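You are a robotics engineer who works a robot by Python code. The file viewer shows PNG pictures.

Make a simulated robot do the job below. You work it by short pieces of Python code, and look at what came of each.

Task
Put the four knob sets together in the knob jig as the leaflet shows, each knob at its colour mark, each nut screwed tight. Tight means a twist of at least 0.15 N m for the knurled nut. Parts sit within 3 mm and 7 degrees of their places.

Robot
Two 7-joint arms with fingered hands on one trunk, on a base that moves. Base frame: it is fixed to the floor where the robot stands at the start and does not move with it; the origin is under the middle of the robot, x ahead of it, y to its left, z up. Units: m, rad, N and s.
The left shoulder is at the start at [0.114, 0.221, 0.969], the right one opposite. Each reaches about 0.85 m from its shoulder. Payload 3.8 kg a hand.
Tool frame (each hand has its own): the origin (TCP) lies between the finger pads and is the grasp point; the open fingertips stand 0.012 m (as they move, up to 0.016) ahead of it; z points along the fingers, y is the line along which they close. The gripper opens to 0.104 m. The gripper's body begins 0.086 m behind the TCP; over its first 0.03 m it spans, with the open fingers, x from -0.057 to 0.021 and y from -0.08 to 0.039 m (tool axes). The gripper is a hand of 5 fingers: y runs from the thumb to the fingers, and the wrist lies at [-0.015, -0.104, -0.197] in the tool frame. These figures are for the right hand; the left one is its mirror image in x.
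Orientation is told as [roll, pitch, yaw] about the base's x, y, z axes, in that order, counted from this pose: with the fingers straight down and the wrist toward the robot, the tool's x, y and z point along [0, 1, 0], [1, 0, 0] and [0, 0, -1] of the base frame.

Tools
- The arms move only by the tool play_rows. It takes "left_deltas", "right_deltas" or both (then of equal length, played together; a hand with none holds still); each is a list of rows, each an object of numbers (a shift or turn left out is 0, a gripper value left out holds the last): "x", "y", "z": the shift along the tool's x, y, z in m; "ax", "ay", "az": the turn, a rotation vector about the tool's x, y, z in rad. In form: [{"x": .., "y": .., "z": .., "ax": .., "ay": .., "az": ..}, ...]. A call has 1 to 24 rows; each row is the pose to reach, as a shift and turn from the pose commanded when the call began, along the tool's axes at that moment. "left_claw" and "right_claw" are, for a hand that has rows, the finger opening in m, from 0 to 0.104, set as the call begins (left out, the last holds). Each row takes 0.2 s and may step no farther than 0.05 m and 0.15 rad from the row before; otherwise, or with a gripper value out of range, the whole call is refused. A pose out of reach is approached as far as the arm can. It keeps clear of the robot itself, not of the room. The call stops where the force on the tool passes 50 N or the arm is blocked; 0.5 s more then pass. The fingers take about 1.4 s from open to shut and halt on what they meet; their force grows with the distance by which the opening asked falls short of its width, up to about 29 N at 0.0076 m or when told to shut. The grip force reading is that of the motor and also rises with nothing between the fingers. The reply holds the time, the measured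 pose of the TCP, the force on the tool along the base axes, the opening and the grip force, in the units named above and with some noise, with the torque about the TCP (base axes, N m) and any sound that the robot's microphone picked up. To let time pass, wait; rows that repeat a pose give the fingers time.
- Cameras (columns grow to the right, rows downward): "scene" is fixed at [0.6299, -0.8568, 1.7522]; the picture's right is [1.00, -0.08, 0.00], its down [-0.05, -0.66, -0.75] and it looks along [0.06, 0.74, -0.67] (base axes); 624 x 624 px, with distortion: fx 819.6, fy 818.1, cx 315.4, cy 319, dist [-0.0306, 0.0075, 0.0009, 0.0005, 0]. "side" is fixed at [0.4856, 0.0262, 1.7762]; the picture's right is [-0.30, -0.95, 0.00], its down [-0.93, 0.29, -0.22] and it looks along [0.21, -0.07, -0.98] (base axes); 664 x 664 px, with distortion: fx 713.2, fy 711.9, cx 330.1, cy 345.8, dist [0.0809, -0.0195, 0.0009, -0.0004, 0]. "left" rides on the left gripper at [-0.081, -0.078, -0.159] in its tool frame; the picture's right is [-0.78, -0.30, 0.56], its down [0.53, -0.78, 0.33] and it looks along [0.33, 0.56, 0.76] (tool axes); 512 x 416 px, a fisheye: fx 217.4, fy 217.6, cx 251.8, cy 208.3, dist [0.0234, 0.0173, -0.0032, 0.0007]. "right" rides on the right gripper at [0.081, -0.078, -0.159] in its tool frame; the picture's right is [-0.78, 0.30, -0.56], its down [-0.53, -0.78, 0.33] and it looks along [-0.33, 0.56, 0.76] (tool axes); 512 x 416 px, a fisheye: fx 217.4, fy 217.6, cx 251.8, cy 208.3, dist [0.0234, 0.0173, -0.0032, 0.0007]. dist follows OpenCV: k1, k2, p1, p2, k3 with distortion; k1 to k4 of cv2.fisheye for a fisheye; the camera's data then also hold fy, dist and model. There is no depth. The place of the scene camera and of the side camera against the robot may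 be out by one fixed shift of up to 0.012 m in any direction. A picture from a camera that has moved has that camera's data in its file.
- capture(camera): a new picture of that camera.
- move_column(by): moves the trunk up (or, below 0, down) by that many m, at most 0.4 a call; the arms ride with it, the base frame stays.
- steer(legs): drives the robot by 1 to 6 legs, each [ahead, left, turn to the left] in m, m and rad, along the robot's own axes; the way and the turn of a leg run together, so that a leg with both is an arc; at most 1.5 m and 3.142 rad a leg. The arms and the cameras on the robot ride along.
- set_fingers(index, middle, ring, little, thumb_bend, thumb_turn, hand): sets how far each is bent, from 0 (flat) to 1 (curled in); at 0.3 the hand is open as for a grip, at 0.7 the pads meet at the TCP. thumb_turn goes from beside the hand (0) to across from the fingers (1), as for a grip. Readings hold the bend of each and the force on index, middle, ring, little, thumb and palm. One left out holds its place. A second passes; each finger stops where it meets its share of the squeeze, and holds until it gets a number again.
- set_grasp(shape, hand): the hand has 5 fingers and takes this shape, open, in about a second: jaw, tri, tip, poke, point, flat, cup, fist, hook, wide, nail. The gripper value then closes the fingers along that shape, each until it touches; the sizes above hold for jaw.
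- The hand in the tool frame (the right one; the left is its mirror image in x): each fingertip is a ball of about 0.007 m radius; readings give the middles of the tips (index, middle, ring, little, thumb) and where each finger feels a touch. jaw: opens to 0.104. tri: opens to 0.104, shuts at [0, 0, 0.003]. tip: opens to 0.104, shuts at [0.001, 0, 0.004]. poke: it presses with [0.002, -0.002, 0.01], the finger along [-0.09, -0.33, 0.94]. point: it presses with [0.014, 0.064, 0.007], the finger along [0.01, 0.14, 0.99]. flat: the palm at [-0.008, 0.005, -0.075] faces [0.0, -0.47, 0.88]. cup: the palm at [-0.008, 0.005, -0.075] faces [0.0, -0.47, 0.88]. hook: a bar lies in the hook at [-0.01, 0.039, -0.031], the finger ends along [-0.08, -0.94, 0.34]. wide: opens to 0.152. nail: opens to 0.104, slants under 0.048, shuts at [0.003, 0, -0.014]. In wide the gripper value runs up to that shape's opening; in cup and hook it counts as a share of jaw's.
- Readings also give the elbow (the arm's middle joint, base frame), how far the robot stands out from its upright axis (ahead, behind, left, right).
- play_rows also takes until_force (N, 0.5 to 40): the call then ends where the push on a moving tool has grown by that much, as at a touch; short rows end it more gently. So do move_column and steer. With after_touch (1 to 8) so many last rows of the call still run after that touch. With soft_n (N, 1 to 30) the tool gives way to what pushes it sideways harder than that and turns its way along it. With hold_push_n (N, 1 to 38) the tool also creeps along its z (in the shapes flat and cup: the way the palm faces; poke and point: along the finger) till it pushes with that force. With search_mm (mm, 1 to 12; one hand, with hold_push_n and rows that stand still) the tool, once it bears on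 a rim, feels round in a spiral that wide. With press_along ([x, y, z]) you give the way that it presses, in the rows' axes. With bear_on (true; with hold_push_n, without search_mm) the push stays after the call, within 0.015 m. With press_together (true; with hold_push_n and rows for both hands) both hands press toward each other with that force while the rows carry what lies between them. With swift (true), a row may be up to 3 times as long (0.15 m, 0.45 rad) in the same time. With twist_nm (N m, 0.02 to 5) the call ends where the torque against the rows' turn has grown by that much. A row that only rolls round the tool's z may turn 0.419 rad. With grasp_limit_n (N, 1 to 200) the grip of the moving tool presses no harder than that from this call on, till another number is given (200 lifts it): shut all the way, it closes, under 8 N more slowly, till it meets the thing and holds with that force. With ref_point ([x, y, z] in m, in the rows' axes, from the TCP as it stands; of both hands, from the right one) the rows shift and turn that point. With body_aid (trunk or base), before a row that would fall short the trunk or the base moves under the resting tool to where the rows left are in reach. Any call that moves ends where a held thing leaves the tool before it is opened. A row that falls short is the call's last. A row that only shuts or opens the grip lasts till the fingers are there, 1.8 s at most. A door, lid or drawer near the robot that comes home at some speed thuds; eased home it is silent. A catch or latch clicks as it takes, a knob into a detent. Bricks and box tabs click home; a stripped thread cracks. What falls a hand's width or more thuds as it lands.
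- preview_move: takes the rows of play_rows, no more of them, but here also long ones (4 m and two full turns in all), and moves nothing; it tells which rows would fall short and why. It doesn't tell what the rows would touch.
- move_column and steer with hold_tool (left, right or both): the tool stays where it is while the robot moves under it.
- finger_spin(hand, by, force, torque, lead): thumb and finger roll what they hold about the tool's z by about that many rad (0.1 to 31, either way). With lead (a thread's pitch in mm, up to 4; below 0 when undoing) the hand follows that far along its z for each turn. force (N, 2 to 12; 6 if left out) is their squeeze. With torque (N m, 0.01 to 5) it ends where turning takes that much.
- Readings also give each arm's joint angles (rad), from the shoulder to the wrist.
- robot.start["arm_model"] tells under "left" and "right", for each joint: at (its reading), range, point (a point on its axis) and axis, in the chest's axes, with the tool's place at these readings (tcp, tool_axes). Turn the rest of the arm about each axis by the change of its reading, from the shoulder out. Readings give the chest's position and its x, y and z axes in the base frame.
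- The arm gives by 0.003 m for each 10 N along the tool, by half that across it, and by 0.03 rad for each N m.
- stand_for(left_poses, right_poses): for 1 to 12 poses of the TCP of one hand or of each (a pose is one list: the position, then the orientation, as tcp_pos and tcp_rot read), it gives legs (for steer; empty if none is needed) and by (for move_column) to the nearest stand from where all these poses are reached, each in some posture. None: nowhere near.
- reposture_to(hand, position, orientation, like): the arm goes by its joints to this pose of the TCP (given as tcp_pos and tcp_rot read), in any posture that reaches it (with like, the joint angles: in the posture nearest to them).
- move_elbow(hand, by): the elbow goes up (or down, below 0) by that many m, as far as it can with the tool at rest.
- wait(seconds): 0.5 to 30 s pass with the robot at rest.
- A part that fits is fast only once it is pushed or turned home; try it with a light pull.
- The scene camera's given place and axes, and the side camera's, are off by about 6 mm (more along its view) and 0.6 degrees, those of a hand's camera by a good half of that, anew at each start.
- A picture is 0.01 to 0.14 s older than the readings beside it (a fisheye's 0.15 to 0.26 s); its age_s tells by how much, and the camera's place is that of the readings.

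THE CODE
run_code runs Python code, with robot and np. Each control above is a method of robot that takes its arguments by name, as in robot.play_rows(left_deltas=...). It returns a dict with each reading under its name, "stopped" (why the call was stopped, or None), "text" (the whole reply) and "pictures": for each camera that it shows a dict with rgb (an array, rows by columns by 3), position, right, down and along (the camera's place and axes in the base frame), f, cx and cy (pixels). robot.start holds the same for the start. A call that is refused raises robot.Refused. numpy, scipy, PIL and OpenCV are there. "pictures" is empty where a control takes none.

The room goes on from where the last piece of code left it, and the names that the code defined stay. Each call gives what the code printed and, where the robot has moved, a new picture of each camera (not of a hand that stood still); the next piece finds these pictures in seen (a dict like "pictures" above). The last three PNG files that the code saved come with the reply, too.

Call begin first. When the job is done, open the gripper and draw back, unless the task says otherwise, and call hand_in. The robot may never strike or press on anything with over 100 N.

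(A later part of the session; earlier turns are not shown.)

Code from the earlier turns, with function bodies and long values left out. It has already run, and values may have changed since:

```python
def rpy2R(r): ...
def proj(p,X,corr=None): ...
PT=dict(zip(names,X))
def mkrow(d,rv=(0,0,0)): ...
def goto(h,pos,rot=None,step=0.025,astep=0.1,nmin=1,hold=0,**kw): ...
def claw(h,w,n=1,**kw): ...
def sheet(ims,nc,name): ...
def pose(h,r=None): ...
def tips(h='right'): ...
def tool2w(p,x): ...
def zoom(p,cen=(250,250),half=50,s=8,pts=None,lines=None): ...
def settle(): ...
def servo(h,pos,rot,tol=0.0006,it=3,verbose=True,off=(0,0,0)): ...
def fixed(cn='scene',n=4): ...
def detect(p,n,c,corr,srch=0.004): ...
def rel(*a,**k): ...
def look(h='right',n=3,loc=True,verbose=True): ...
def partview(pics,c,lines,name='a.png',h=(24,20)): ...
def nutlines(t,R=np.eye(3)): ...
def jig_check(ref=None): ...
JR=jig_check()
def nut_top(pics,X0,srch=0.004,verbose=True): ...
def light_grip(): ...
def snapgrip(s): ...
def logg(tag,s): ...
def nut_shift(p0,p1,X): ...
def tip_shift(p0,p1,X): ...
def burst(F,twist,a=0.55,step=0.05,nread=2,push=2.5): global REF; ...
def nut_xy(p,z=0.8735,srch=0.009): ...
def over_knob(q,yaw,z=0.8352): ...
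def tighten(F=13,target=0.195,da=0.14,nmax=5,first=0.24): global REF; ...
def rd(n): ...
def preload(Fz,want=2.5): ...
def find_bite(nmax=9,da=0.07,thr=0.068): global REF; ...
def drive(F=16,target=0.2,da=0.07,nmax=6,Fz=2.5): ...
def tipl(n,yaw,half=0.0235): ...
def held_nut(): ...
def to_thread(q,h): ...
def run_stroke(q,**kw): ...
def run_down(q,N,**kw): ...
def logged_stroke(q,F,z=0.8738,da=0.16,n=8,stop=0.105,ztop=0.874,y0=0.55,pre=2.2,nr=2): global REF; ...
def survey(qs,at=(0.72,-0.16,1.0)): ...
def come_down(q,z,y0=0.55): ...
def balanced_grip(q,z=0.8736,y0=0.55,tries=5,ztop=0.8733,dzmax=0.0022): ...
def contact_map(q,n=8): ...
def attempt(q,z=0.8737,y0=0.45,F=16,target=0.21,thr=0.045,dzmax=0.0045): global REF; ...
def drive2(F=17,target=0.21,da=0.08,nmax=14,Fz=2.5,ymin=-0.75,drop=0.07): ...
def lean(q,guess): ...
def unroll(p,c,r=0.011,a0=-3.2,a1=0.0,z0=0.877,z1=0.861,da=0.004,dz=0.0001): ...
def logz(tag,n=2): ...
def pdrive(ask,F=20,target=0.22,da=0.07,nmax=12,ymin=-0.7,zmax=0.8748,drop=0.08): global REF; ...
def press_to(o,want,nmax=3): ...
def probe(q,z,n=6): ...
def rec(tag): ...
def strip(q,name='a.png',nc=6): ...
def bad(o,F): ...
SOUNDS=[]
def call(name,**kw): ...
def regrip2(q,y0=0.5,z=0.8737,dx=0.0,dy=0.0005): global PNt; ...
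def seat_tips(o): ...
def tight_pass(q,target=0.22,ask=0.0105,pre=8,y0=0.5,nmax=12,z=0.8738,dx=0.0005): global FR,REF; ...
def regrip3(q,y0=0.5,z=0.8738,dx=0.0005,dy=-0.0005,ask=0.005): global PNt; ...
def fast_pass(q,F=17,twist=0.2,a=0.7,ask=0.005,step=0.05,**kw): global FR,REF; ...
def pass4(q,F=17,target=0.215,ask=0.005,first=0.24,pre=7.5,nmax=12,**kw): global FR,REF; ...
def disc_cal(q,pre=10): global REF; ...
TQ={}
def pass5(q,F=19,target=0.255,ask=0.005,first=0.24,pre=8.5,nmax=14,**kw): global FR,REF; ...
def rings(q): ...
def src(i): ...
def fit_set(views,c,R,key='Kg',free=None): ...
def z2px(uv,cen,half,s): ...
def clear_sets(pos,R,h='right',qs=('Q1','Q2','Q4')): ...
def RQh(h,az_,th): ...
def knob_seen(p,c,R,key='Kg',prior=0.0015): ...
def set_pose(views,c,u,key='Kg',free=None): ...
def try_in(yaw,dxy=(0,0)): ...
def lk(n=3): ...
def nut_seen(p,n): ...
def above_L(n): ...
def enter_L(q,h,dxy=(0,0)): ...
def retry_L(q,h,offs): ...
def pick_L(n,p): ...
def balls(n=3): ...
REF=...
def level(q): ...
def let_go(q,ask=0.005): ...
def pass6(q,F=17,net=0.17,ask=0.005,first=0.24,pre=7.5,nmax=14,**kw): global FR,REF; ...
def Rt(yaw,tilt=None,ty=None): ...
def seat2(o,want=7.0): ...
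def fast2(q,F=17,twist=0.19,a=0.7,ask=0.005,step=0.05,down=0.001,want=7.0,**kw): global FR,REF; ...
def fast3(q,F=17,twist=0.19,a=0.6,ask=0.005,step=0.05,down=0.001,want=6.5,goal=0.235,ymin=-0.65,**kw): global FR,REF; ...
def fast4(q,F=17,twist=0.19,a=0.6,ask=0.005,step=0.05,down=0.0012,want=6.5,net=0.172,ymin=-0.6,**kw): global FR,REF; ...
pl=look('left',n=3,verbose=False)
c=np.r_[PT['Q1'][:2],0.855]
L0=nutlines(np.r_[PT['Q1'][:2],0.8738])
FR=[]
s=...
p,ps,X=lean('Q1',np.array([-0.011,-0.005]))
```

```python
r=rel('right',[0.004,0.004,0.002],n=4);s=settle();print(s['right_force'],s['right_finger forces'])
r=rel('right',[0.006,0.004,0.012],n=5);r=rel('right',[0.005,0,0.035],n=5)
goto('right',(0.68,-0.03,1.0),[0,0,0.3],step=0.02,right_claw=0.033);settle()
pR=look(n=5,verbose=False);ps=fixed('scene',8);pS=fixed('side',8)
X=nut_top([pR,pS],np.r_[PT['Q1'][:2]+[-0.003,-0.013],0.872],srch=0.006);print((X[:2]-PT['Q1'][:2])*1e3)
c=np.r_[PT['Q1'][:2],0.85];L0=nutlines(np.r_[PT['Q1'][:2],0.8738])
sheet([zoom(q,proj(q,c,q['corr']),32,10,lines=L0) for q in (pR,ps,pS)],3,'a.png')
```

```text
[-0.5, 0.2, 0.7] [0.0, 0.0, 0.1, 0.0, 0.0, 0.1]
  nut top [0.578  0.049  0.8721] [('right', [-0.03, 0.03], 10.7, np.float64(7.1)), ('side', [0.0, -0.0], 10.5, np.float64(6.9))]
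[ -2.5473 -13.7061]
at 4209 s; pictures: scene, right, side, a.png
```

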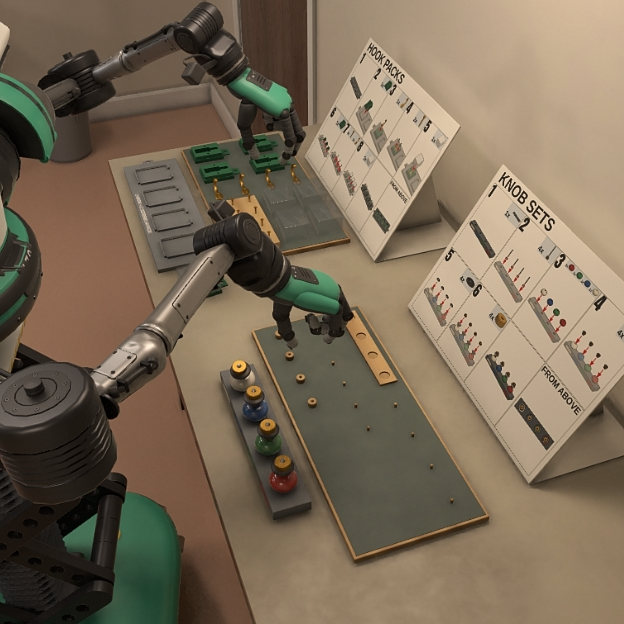

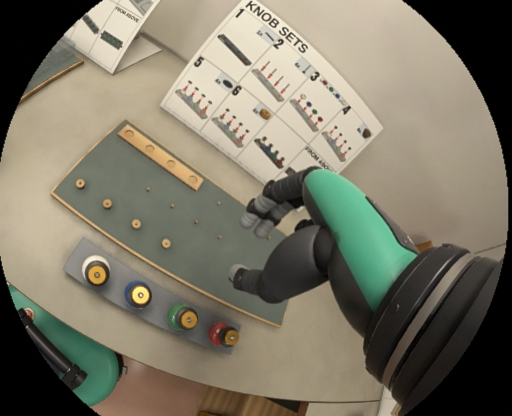

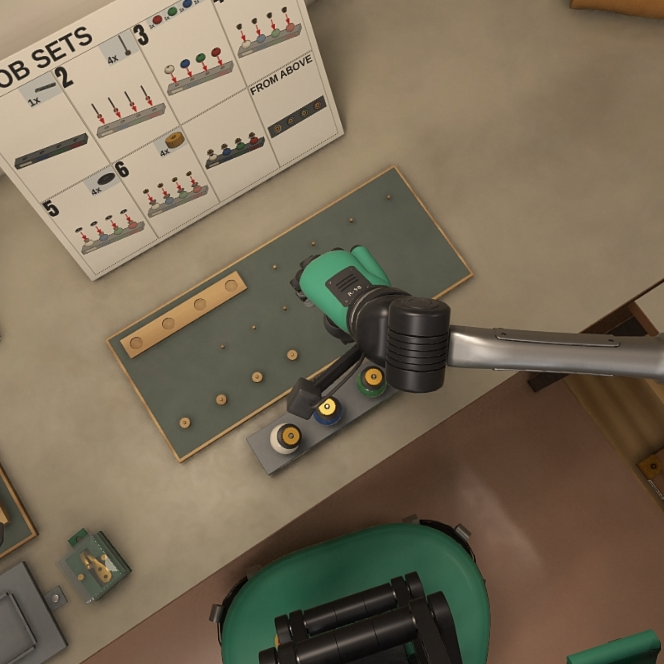

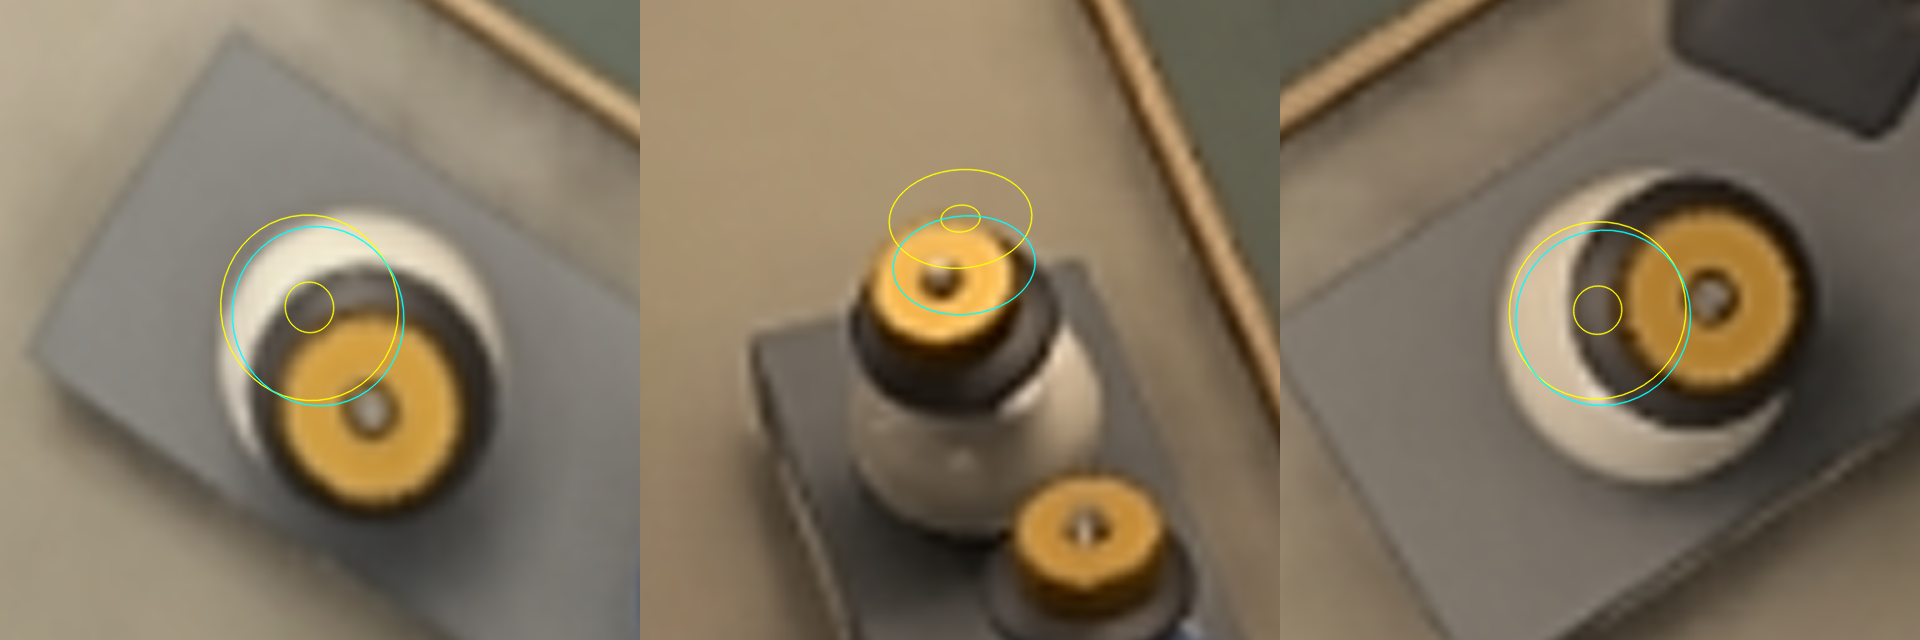

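```python
Rp=rpy2R([0,0,0.6]);th=np.mean([ (settle(),tips()[4])[1] for i in range(3)],0);print(th)
u=(PT['Q1'][:2]-X[:2]);u/=np.linalg.norm(u)
B=np.r_[X[:2]-u*0.023,0.8685]
goto('right',B+[0,0,0.05]-Rp@th,Rp,step=0.02)
p=servo('right',B+[0,0,0.018],Rp,off=th,it=2,tol=0.001)
r=rel('right',B-tool2w(p,th),n=9,until_force=1.5);s=settle();p=look(verbose=False);print(r['stopped'],np.round((tool2w(p,th)-B)*1e3,1),s['right_force'],s['right_finger forces'])
partview([p,fixed('scene',4)],np.r_[PT['Q1'][:2],0.86],nutlines(np.r_[PT['Q1'][:2],0.8738]),h=(45,30))
```

```text
[ 0.0002 -0.0255  0.0035]
 servo err [ -0.58   2.16 -30.41] [-2.4 -1.6 -0.2]
 servo err [ 0.48 -0.09 -0.65] [-3.1 -1.4 -0.3]
None [ 1.2 -0.4 -0.1] [0.5, -0.3, 0.2] [0.1, 0.0, 0.1, 0.1, 0.0, 0.0]
at 4217 s; pictures: scene, right, side, a.png
```

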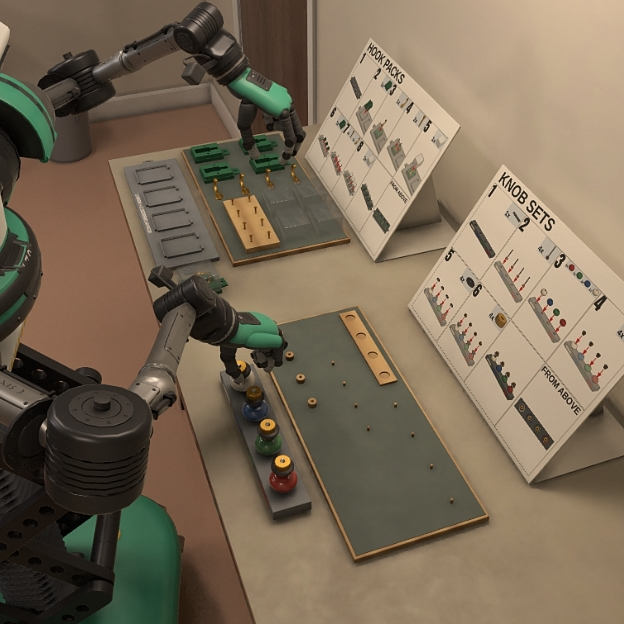

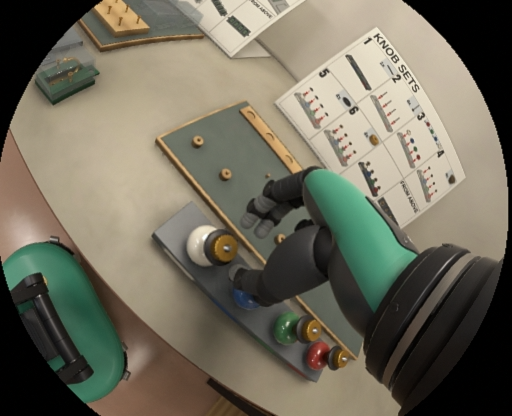

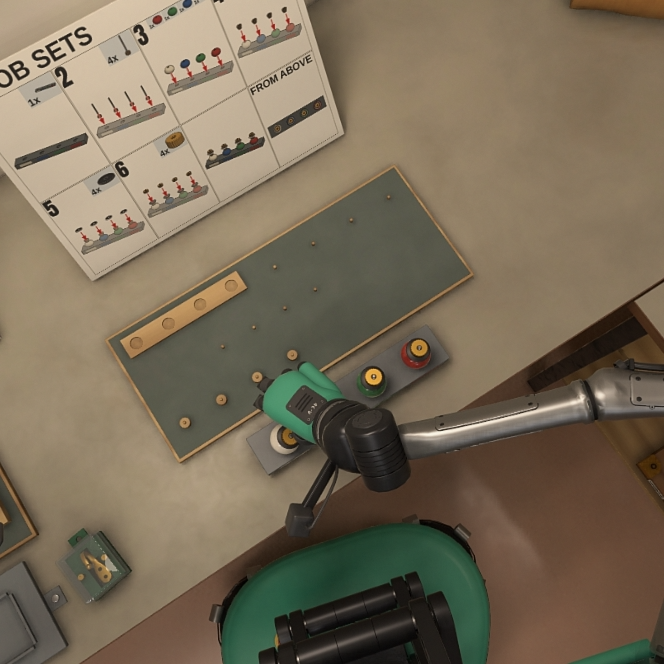

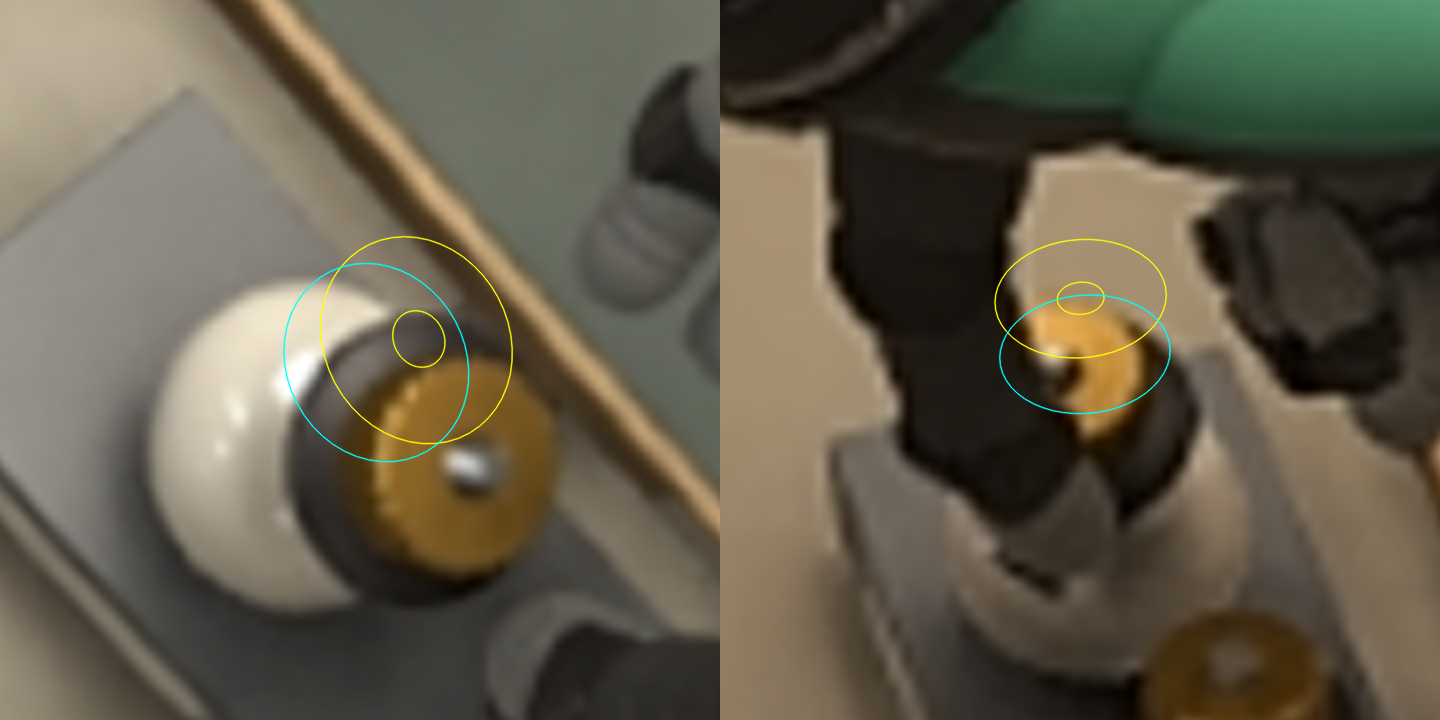

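```python
r=rel('right',np.r_[u*0.011+[-0.001,0],0.0015],n=14,until_force=2);s=settle();print(r['stopped'],s['right_force'],s['right_finger forces'])
p=look(n=3,verbose=False)
for g in [np.zeros(2),-u*0.007]:
    X_,par,sc=detect(p,'N',np.r_[PT['Q1'][:2]+g,0.8735],p['corr'],0.004);print(np.round((X_[:2]-PT['Q1'][:2])*1e3,1),sc)
partview([p,fixed('scene',4)],np.r_[PT['Q1'][:2],0.86],nutlines(np.r_[PT['Q1'][:2],0.8738]),h=(45,30))
```

```text
None [-0.1, -0.1, 0.6] [0.1, 0.1, 0.0, 0.0, 0.0, 0.1]
[ 1.4 -0.3] 6.792008399963379
[ 1.3 -0.3] 6.802363395690918
at 4221 s; pictures: scene, right, side, a.png
```

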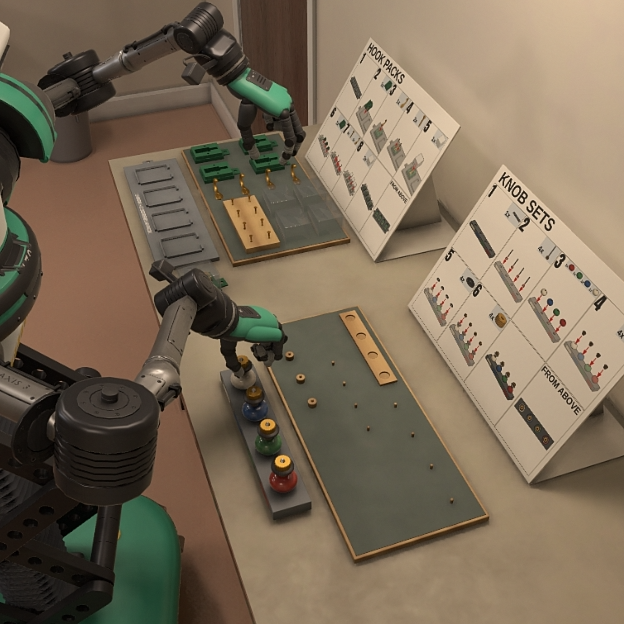

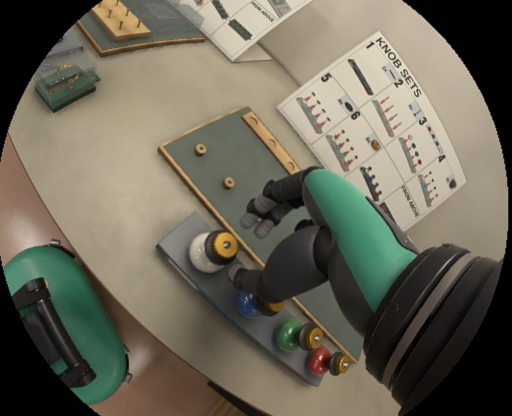

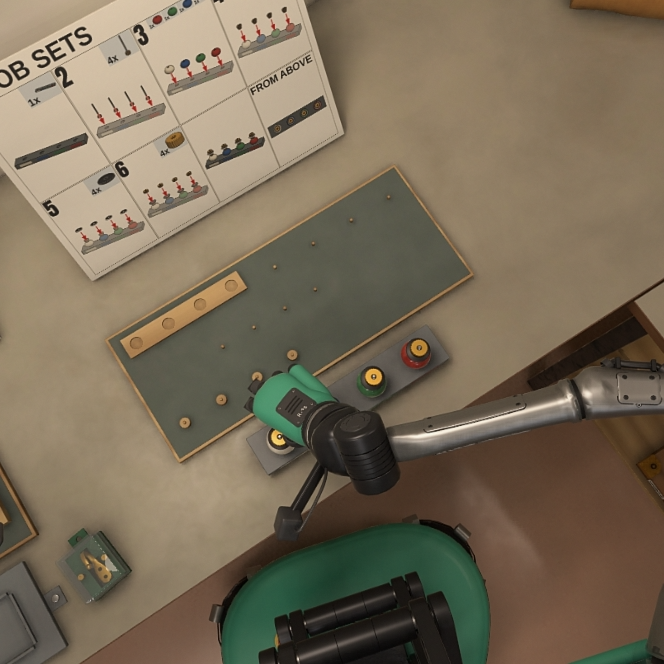

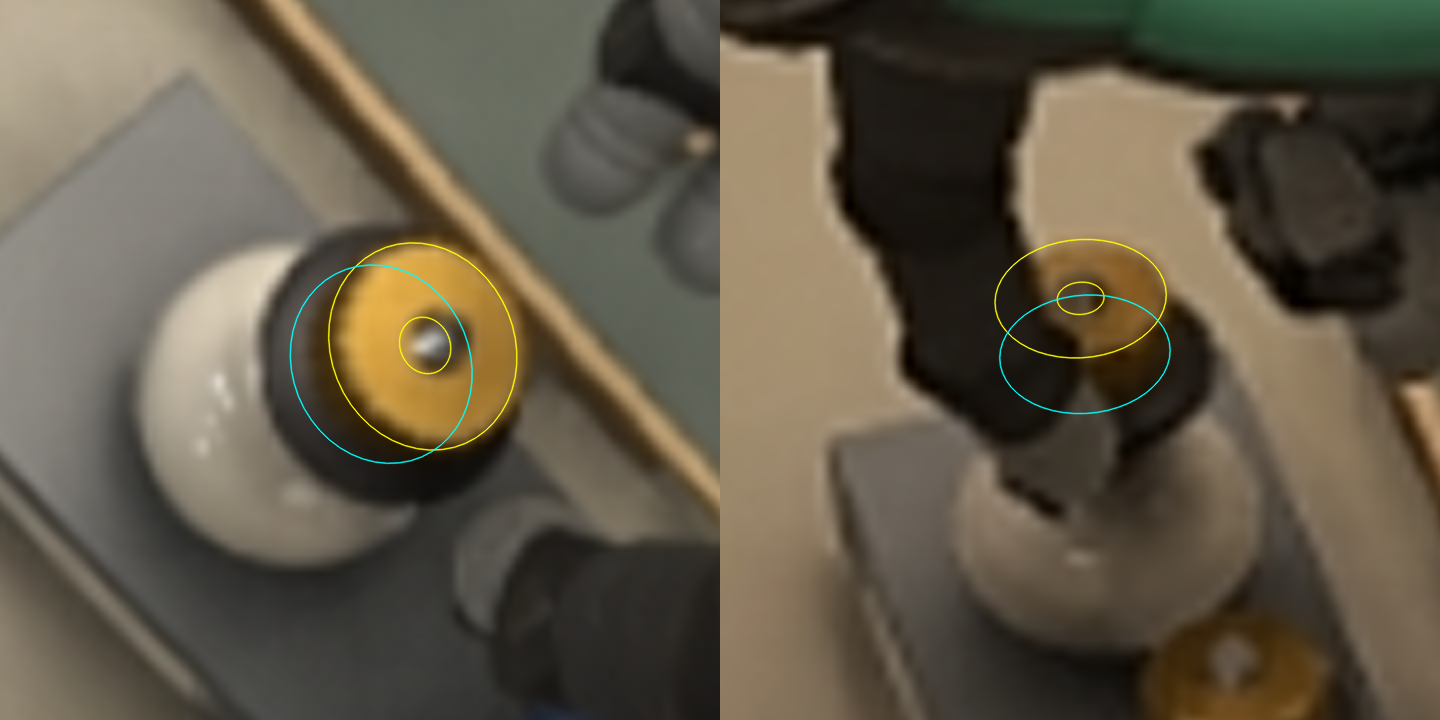

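```python
rel('right',np.r_[-u*0.003,0.002],n=2)
out,pR,ps,pS=survey(['Q1','Q2','Q3','Q4'],at=(0.70,-0.10,1.0)); print(jig_check(JR), SOUNDS)
ims=[]
for pic,h in [(ps,24),(pR,24)]:
    for q in ['Q1','Q2','Q3','Q4']:
        X=np.r_[out[q][:2],0.8736];ims.append(zoom(pic,proj(pic,X-[0,0,0.018],pic['corr']),h,10,lines=nutlines(X)))
sheet(ims,4,'a.png')
```

```text
nut top [0.581  0.063  0.8719] [('right', [-0.07, 0.31], 10.6, np.float64(7.7)), ('side', [0.08, -0.16], 10.5, np.float64(8.5)), ('scene', [-0.02, -0.33], 9.9, np.float64(3.4))]
Q1 [0.51 0.31] top 0.8719
  nut top [ 0.5993 -0.005   0.8734] [('right', [0.15, 0.01], 10.6, np.float64(7.8)), ('side', [0.13, -0.04], 10.5, np.float64(8.5)), ('scene', [-0.23, -0.07], 10.6, np.float64(5.9))]
Q2 [ 0.14 -0.14] top 0.8734
  nut top [ 0.618  -0.073   0.8737] [('right', [0.13, -0.15], 10.6, np.float64(7.6)), ('side', [0.03, 0.23], 10.4, np.float64(8.1)), ('scene', [-0.15, 0.02], 10.7, np.float64(7.0))]
Q3 [-0.12 -0.96] top 0.8737
  nut top [ 0.6364 -0.1405  0.8737] [('right', [0.07, 0.01], 10.7, np.float64(6.0)), ('side', [0.18, 0.07], 10.6, np.float64(6.8)), ('scene', [-0.16, -0.08], 10.6, np.float64(7.2))]
Q4 [-0.06 -0.89] top 0.8737
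[[-0.24, -2.04], [3.27, -2.07]] []
at 4227 s; pictures: scene, right, side, a.png
```

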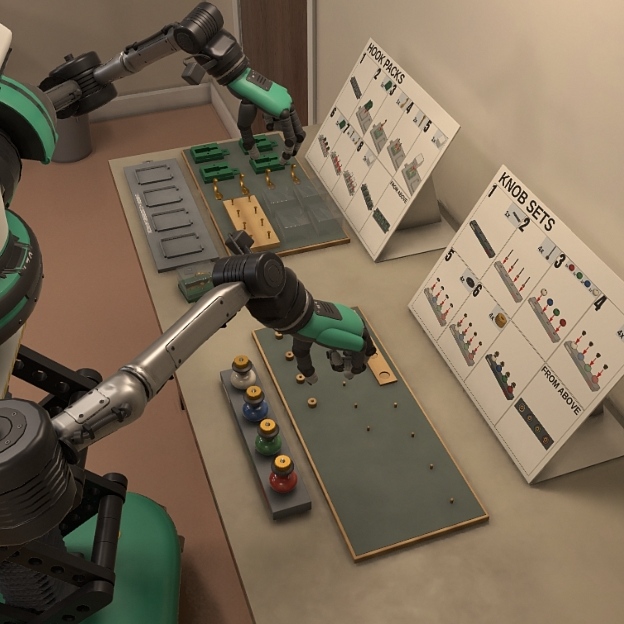

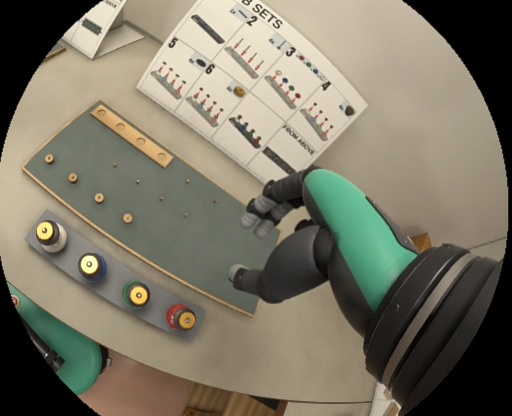

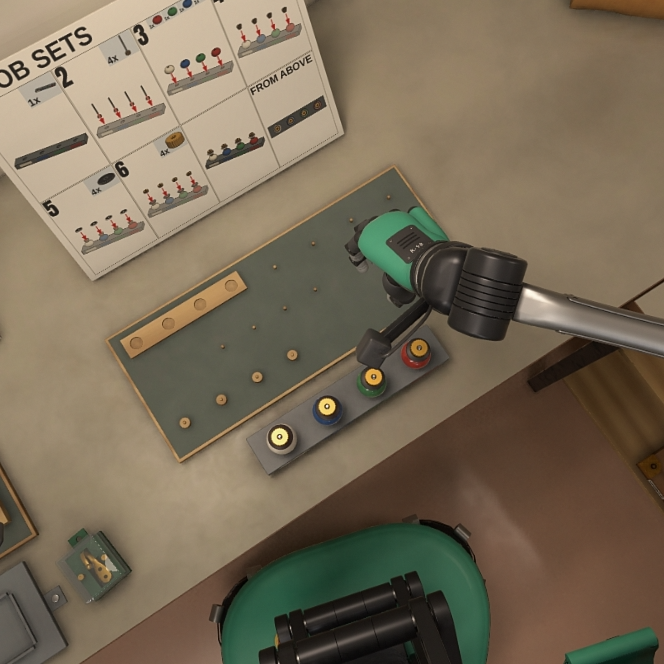

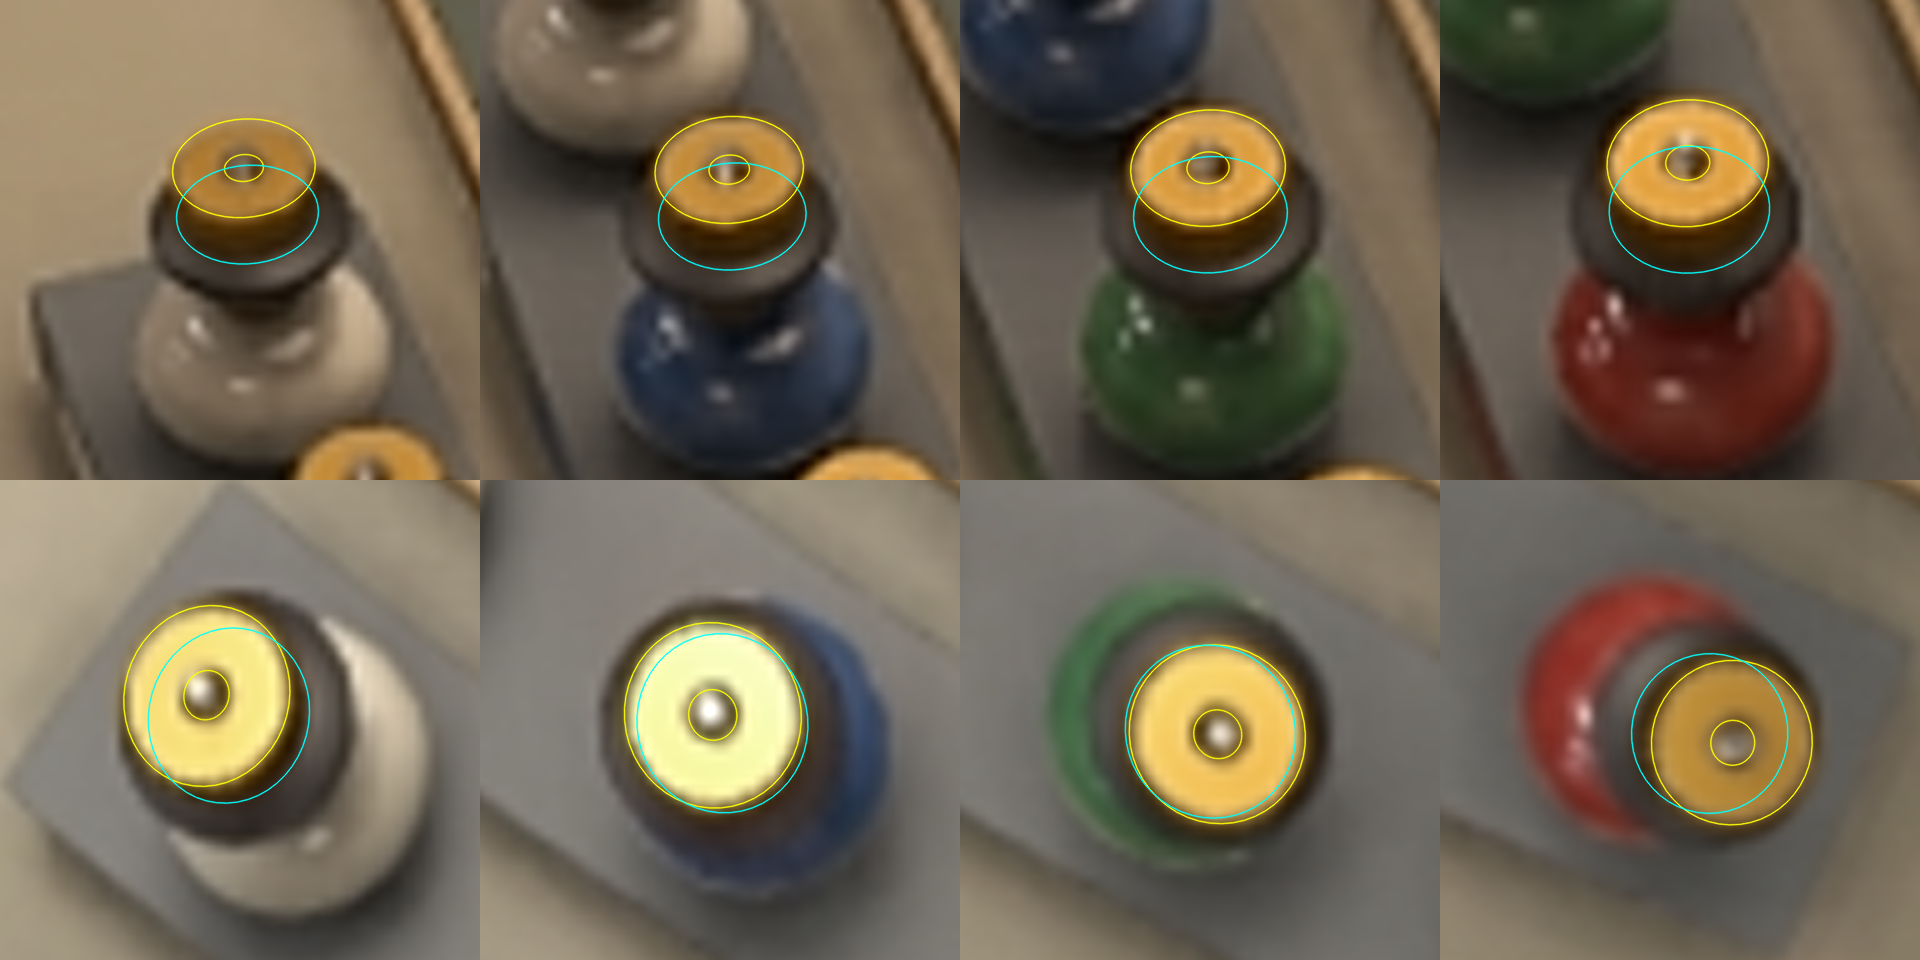

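```python
def fast5(q,F=17,a=0.3,ask=0.005,step=0.05,down=0.001,want=6.0,net=0.17,ymin=-0.55,pre=7.0,**kw):
    global REF,FR;REF=[-0.0003,0,0];FR=[]
    o=regrip3(q,ask=ask,**kw);rec('light');Ms=[];safe=True
    o,ok=seat2(o,want)
    if ok and not bad(o,20):
        rel('right',[0,0,-down],n=3,right_claw=ask,grasp_limit_n=F);o=logz('squeeze',1)
        for k in range(10):
            goal=min(net+0.0065*o['F'][2],0.23)
            if k and o['M']>goal-0.015:
                o2=logz('hold',3);m=(o2['M']+o['M'])/2;o=o2;Ms.append((round(m,3),round(float(o['F'][2]),1),'hold'))
                if m>goal-0.008: print('  GOAL');break
            b=bad(o,max(15,o['f'][2])) or (o['rad']<0.0136 and 'sunk in') or (o['yaw']<ymin and 'end of turn') or (o['f'][0]>17 and 'index high') or (k and o['P'][2,0]-o['cen'][0]>0.0024 and 'thumb creeping')
            if b: print('  stop',b);break
            da=a if k==0 else float(np.clip((goal-o['M'])/0.45,0.05,0.14))
            dz=np.clip((pre-o['F'][2])*0.0003,0,0.0008);n=int(np.ceil(da/step));ax=pose('right')[1].T@np.array([0,0,-1.])
            r=call('play_rows',right_deltas=[mkrow(ax*dz*(i+1)/n,ax*da*(i+1)/n) for i in range(n)],ref_point=[REF[0],REF[1],0.0035])
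            o=logz('turn (%.2f)%s'%(r['right_moment'][2],' STOP' if r['stopped'] else ''),2);o['M']=(2*o['M']+r['right_moment'][2])/3;Ms.append((round(o['M'],3),round(float(o['F'][2]),1),round(o['yaw'],2)))
        safe=np.isfinite(o['dz']).all() and o['rad']<0.018 and o['F'][2]>3.5 and abs(o['cen'][0]-o['P'][2,0])<0.0042
    rec('end');TQ.setdefault(q,[]).append(Ms)
    if safe: let_go(q,ask)
    else: strip(q,nc=4);print('  FINGERS STILL SHUT')
    return Ms
PT['Q1']=np.array([0.5807,0.0627,0.822])
print(fast5('Q1',dx=0.0010,dy=-0.0001))
```

```text
err [0.1 0.1 0.3] k 12 nut [-0.3  0.1] s 3.1
  light yaw 0.50 M -0.010 Fz -0.2 Fxy [ 0.4 -0. ] z 5.1 w 16.5 f [2.  1.8 3.3] cen [0.2 1.6] thx -0.1 rad 16.5 ball [0.4 1.8 2.1] touch [1.5 1.9 1.3]
  seat yaw 0.50 M -0.035 Fz 2.4 Fxy [-0.1  0.9] z 6.7 w 16.8 f [2.  1.8 3.6] cen [0.2 1.6] thx -0.1 rad 16.5 ball [2.  3.4 3.7] touch [2.7 4.9 3.3]
  seat yaw 0.50 M 0.020 Fz 2.8 Fxy [-0.  0.] z 6.4 w 16.8 f [1.9 1.8 3.4] cen [0.2 1.1] thx -0.7 rad 16.9 ball [1.8 3.1 2.4] touch [2.4 4.3 3.1]
  seat yaw 0.50 M -0.010 Fz 4.2 Fxy [-0.  -0.2] z 5.4 w 16.9 f [1.9 2.  3.7] cen [-0.5  0.8] thx -0.7 rad 16.6 ball [1.8 4.4 1.4] touch [1.8 2.6 2. ]
  seat yaw 0.50 M 0.005 Fz 5.2 Fxy [-0.8 -0. ] z 3.6 w 16.9 f [2.  3.3 4.2] cen [-0.5  0.8] thx -0.7 rad 16.6 ball [-0.   2.6 -0.5] touch [ 0.  -0.4 -0.8]
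  seat yaw 0.50 M 0.025 Fz 4.9 Fxy [-0.6 -0.2] z 3.5 w 16.9 f [1.9 3.9 4.2] cen [-0.5  0.8] thx -0.7 rad 16.6 ball [-0.1  2.5 -0.6] touch [-0.3 -1.5 -0.9]
  seat yaw 0.50 M 0.025 Fz 6.0 Fxy [-1.5 -0.1] z 3.1 w 16.6 f [2.  5.4 4.2] cen [0.8 1.3] thx -0.2 rad 15.5 ball [-0.4  2.2 -0.5] touch [-0.8 -3.3 -1.2]
  seat yaw 0.50 M 0.010 Fz 9.3 Fxy [-1.5  0.5] z 3.0 w 16.8 f [1.8 7.3 4.9] cen [0.8 1.3] thx -0.2 rad 15.5 ball [-0.5  2.1 -0.6] touch [-0.6 -3.5 -2.2]
  squeeze yaw 0.50 M 0.010 Fz 8.8 Fxy [-0.5  1.9] z 3.1 w 14.6 f [ 8.5 12.7 17.7] cen [0.8 2.1] thx 0.2 rad 14.9 ball [-0.4  2.2 -0.3] touch [-4.6 -1.8 -2. ]
  turn (0.03) yaw 0.20 M 0.020 Fz 6.6 Fxy [0.8 0.6] z 2.6 w 13.1 f [21.  11.6 13.8] cen [0.3 4.6] thx -1.1 rad 11.3 ball [0.1 0.9 0.9] touch [-2.4 -3.2  0.4]
  stop unbalanced
[('light', 0.0, 0.0), ('end', 0.14, -0.16), ('open', -0.11, 0.08)]
[(0.023, 6.6, 0.2)]
at 4265 s; pictures: scene, right, side, a.png
```

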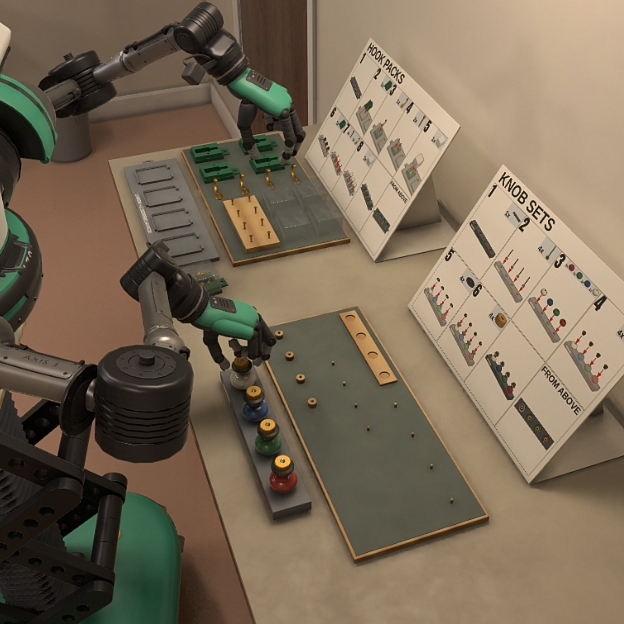

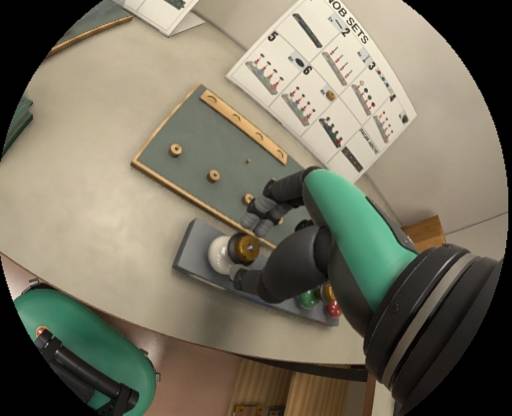

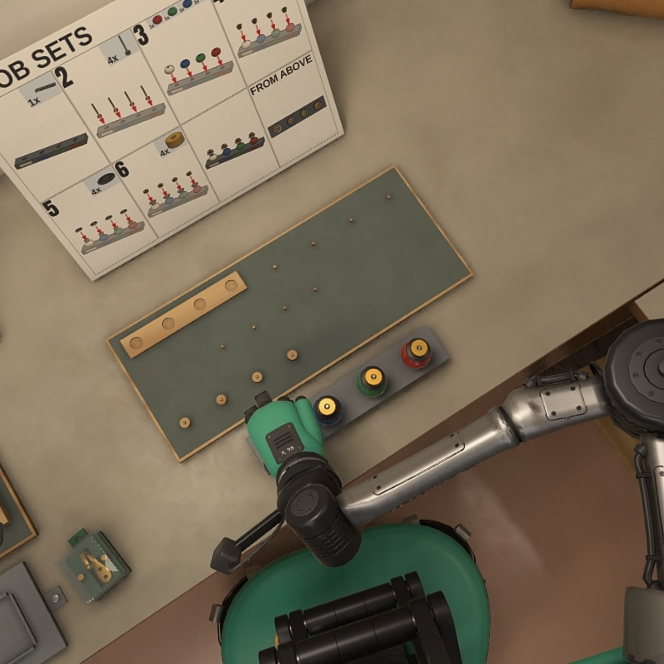

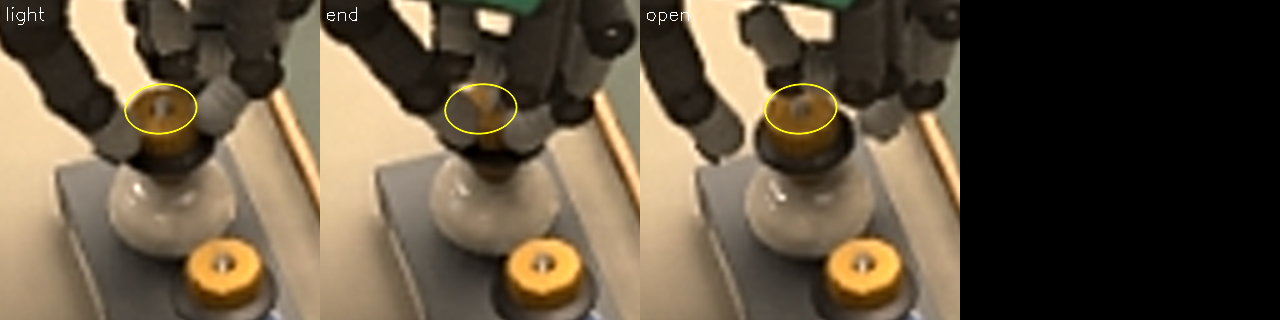

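```python
print(fast5('Q1',F=15.5,a=0.25,y0=0.2,dx=0.0007,dy=-0.0003,ymin=-0.7))
```

```text
  err [-0.3 -0.2  0. ] k 0 nut [-0.6  0.6] s 3.2
  light yaw 0.20 M -0.015 Fz 0.4 Fxy [0.4 0.3] z 6.2 w 14.0 f [1.6 1.8 3.4] cen [ 0.5 -0.3] thx -0.2 rad 17.0 ball [2.8 3.5 2.9] touch [1.7 2.9 2. ]
  seat yaw 0.20 M -0.020 Fz 2.4 Fxy [-0.5  0. ] z 5.9 w 13.0 f [1.4 3.2 3.6] cen [ 0.5 -0.3] thx -0.3 rad 16.9 ball [2.6 3.3 1.9] touch [2.1 0.3 1.5]
  seat yaw 0.20 M 0.030 Fz 5.3 Fxy [-1.  1.] z 5.3 w 12.3 f [1.4 5.  4. ] cen [ 0.5 -0.1] thx -1.0 rad 16.8 ball [2.  2.7 1.1] touch [ 1.4 -0.9  0.7]
  seat yaw 0.20 M -0.005 Fz 5.5 Fxy [-0.4  1.1] z 5.0 w 13.9 f [1.7 6.2 3.8] cen [ 0.5 -0. ] thx -1.5 rad 16.7 ball [1.7 2.5 1.3] touch [ 0.5 -1.9  1. ]
  seat yaw 0.20 M 0.020 Fz 5.6 Fxy [-1.2  0.9] z 4.9 w 14.3 f [2.3 6.2 4. ] cen [ 0.  -0.3] thx 0.3 rad 16.7 ball [1.2 2.3 1.1] touch [ 0.2 -2.2  0.8]
  seat yaw 0.20 M 0.000 Fz 6.9 Fxy [-1.2  1.1] z 4.1 w 14.4 f [2.1 7.4 4. ] cen [ 1.6 -0.7] thx -0.7 rad 16.3 ball [ 0.4  1.9 -0.6] touch [-1.1 -2.5 -0.8]
  squeeze yaw 0.20 M 0.020 Fz 9.2 Fxy [-1.4  1.2] z 3.7 w 14.1 f [ 9.4 13.  15. ] cen [1.4 0.1] thx -0.5 rad 15.6 ball [-0.   1.5 -0.1] touch [-1.2 -1.3  0.5]
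  turn (0.12) yaw -0.04 M 0.110 Fz 6.7 Fxy [-1.6  1.4] z 3.9 w 13.6 f [11.  11.6 15.8] cen [1.3 0.1] thx -3.1 rad 15.4 ball [1.  1.7 0.1] touch [-3.4 -1.6  0.4]
  stop sideways
[('light', 0.0, 0.0), ('end', -0.03, -0.08)]
  FINGERS STILL SHUT
[(0.113, 6.7, -0.04)]
at 4288 s; pictures: scene, right, side, a.png
```

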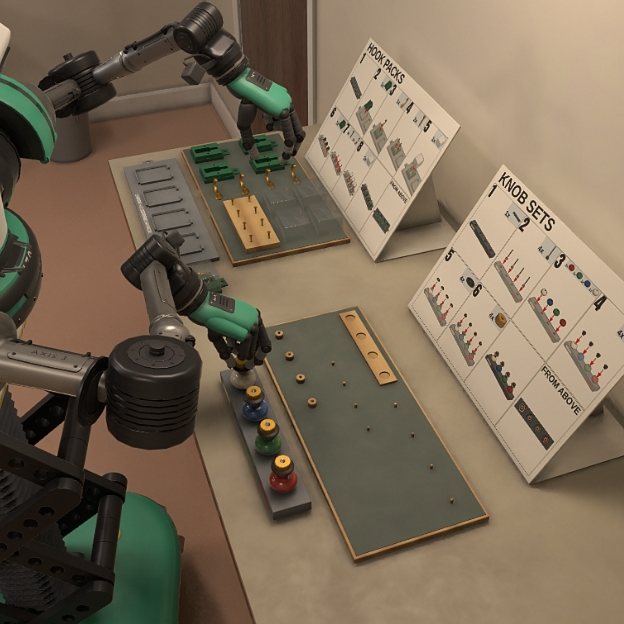

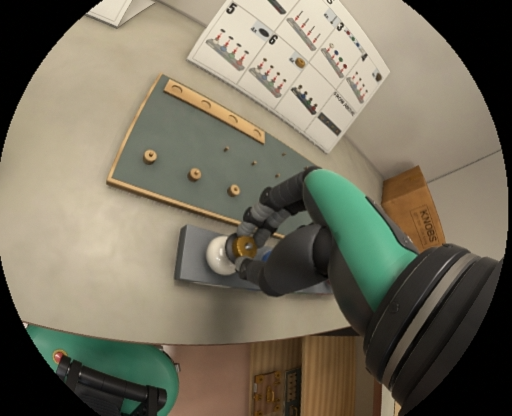

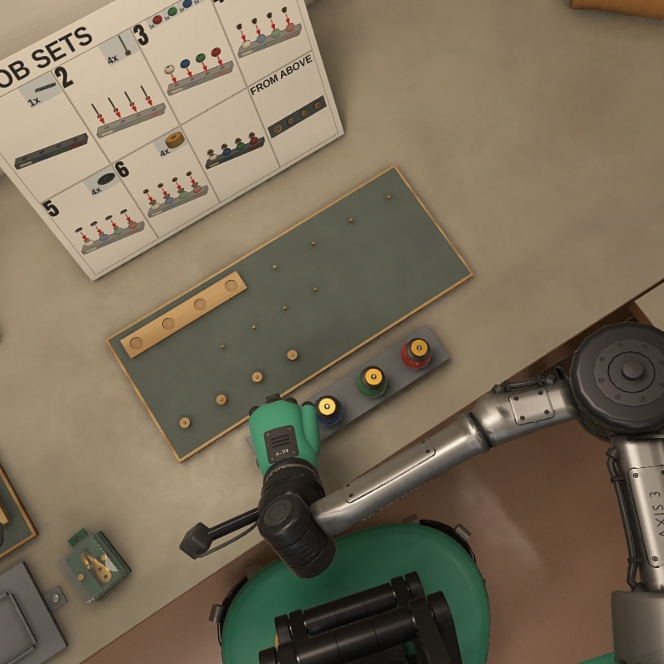

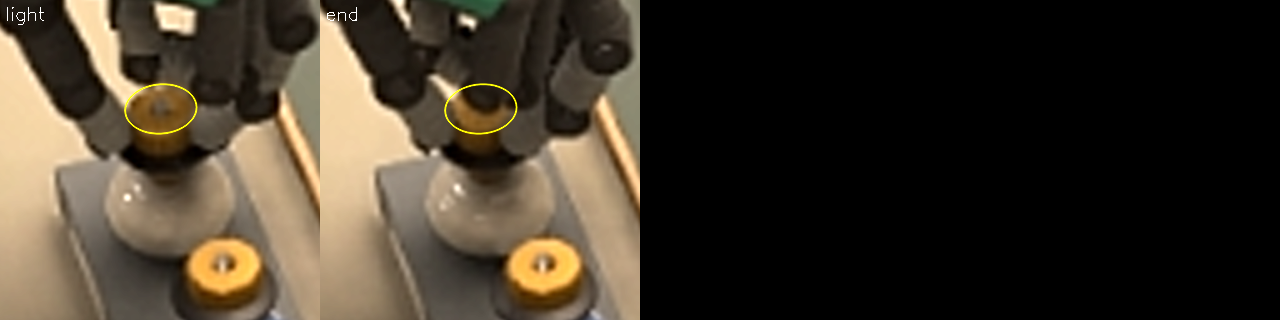

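```python
def go_on(q,net=0.17,pre=7.0,ymin=-0.7,step=0.05,nmax=8,ask=0.005):
    o=logz('now',2);Ms=[]
    for k in range(nmax):
        goal=min(net+0.0065*o['F'][2],0.23)
        if o['M']>goal-0.015:
            o2=logz('hold',3);m=(o2['M']+o['M'])/2;o=o2;Ms.append((round(m,3),round(float(o['F'][2]),1),'hold'))
            if m>goal-0.008: print('  GOAL');break
        d=o['P'][2,0]-o['cen'][0]
        b=(not np.isfinite(o['dz']).all() and 'lost touch') or (o['F'][2]>14 and 'Fz') or (o['bz'].mean()>0.8733 and 'rode up') or (abs(o['f'][0]-o['f'][1])>9 and 'unbalanced') or (o['rad']<0.0136 and 'sunk in') or (o['yaw']<ymin and 'end of turn') or (o['f'][0]>17.5 and 'index high') or (d>0.0024 and 'thumb creeping') or (d<-0.0062 and 'thumb far back')
        if b: print('  stop',b);break
        da=float(np.clip((goal-o['M'])/0.5,0.05,0.12))
        dz=np.clip((pre-o['F'][2])*0.0003,0,0.0008);n=int(np.ceil(da/step));ax=pose('right')[1].T@np.array([0,0,-1.])
        r=call('play_rows',right_deltas=[mkrow(ax*dz*(i+1)/n,ax*da*(i+1)/n) for i in range(n)],ref_point=[REF[0],REF[1],0.0035])
        o=logz('turn (%.2f)%s'%(r['right_moment'][2],' STOP' if r['stopped'] else ''),2);o['M']=(2*o['M']+r['right_moment'][2])/3;Ms.append((round(o['M'],3),round(float(o['F'][2]),1),round(o['yaw'],2)))
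    safe=np.isfinite(o['dz']).all() and o['rad']<0.018 and o['F'][2]>3.5 and o['P'][2,0]-o['cen'][0]<0.0042
    rec('end');TQ.setdefault(q,[]).append(Ms)
    if safe: let_go(q,ask)
    else: strip(q,nc=4);print('  FINGERS STILL SHUT')
    return Ms
print(go_on('Q1'))
```

```text
now yaw -0.04 M 0.115 Fz 7.3 Fxy [-1.4  1.5] z 4.0 w 13.6 f [11.4 10.3 15.6] cen [1.3 0.2] thx -2.2 rad 15.4 ball [0.4 2.2 0. ] touch [-2.9 -0.7  0.5]
  turn (0.17) yaw -0.16 M 0.170 Fz 9.4 Fxy [-1.8  1.1] z 3.9 w 13.1 f [12.8 10.2 16.3] cen [ 1.4 -0.1] thx -1.3 rad 15.6 ball [0.3 2.1 0.6] touch [-3.8 -0.5  0.3]
  turn (0.17) yaw -0.28 M 0.100 Fz 9.9 Fxy [-0.7  2.3] z 4.6 w 13.3 f [11.8 13.2 15.2] cen [-0.8  0.2] thx 2.6 rad 15.2 ball [1.3 2.4 0.5] touch [-4.7  0.5 -0.2]
  stop thumb creeping
[('light', 0.0, 0.0), ('end', -0.03, -0.08), ('end', -0.04, -0.0), ('open', -0.11, 0.02)]
[(0.17, 9.4, -0.16), (0.123, 9.9, -0.28)]
at 4298 s; pictures: scene, right, side, a.png
```

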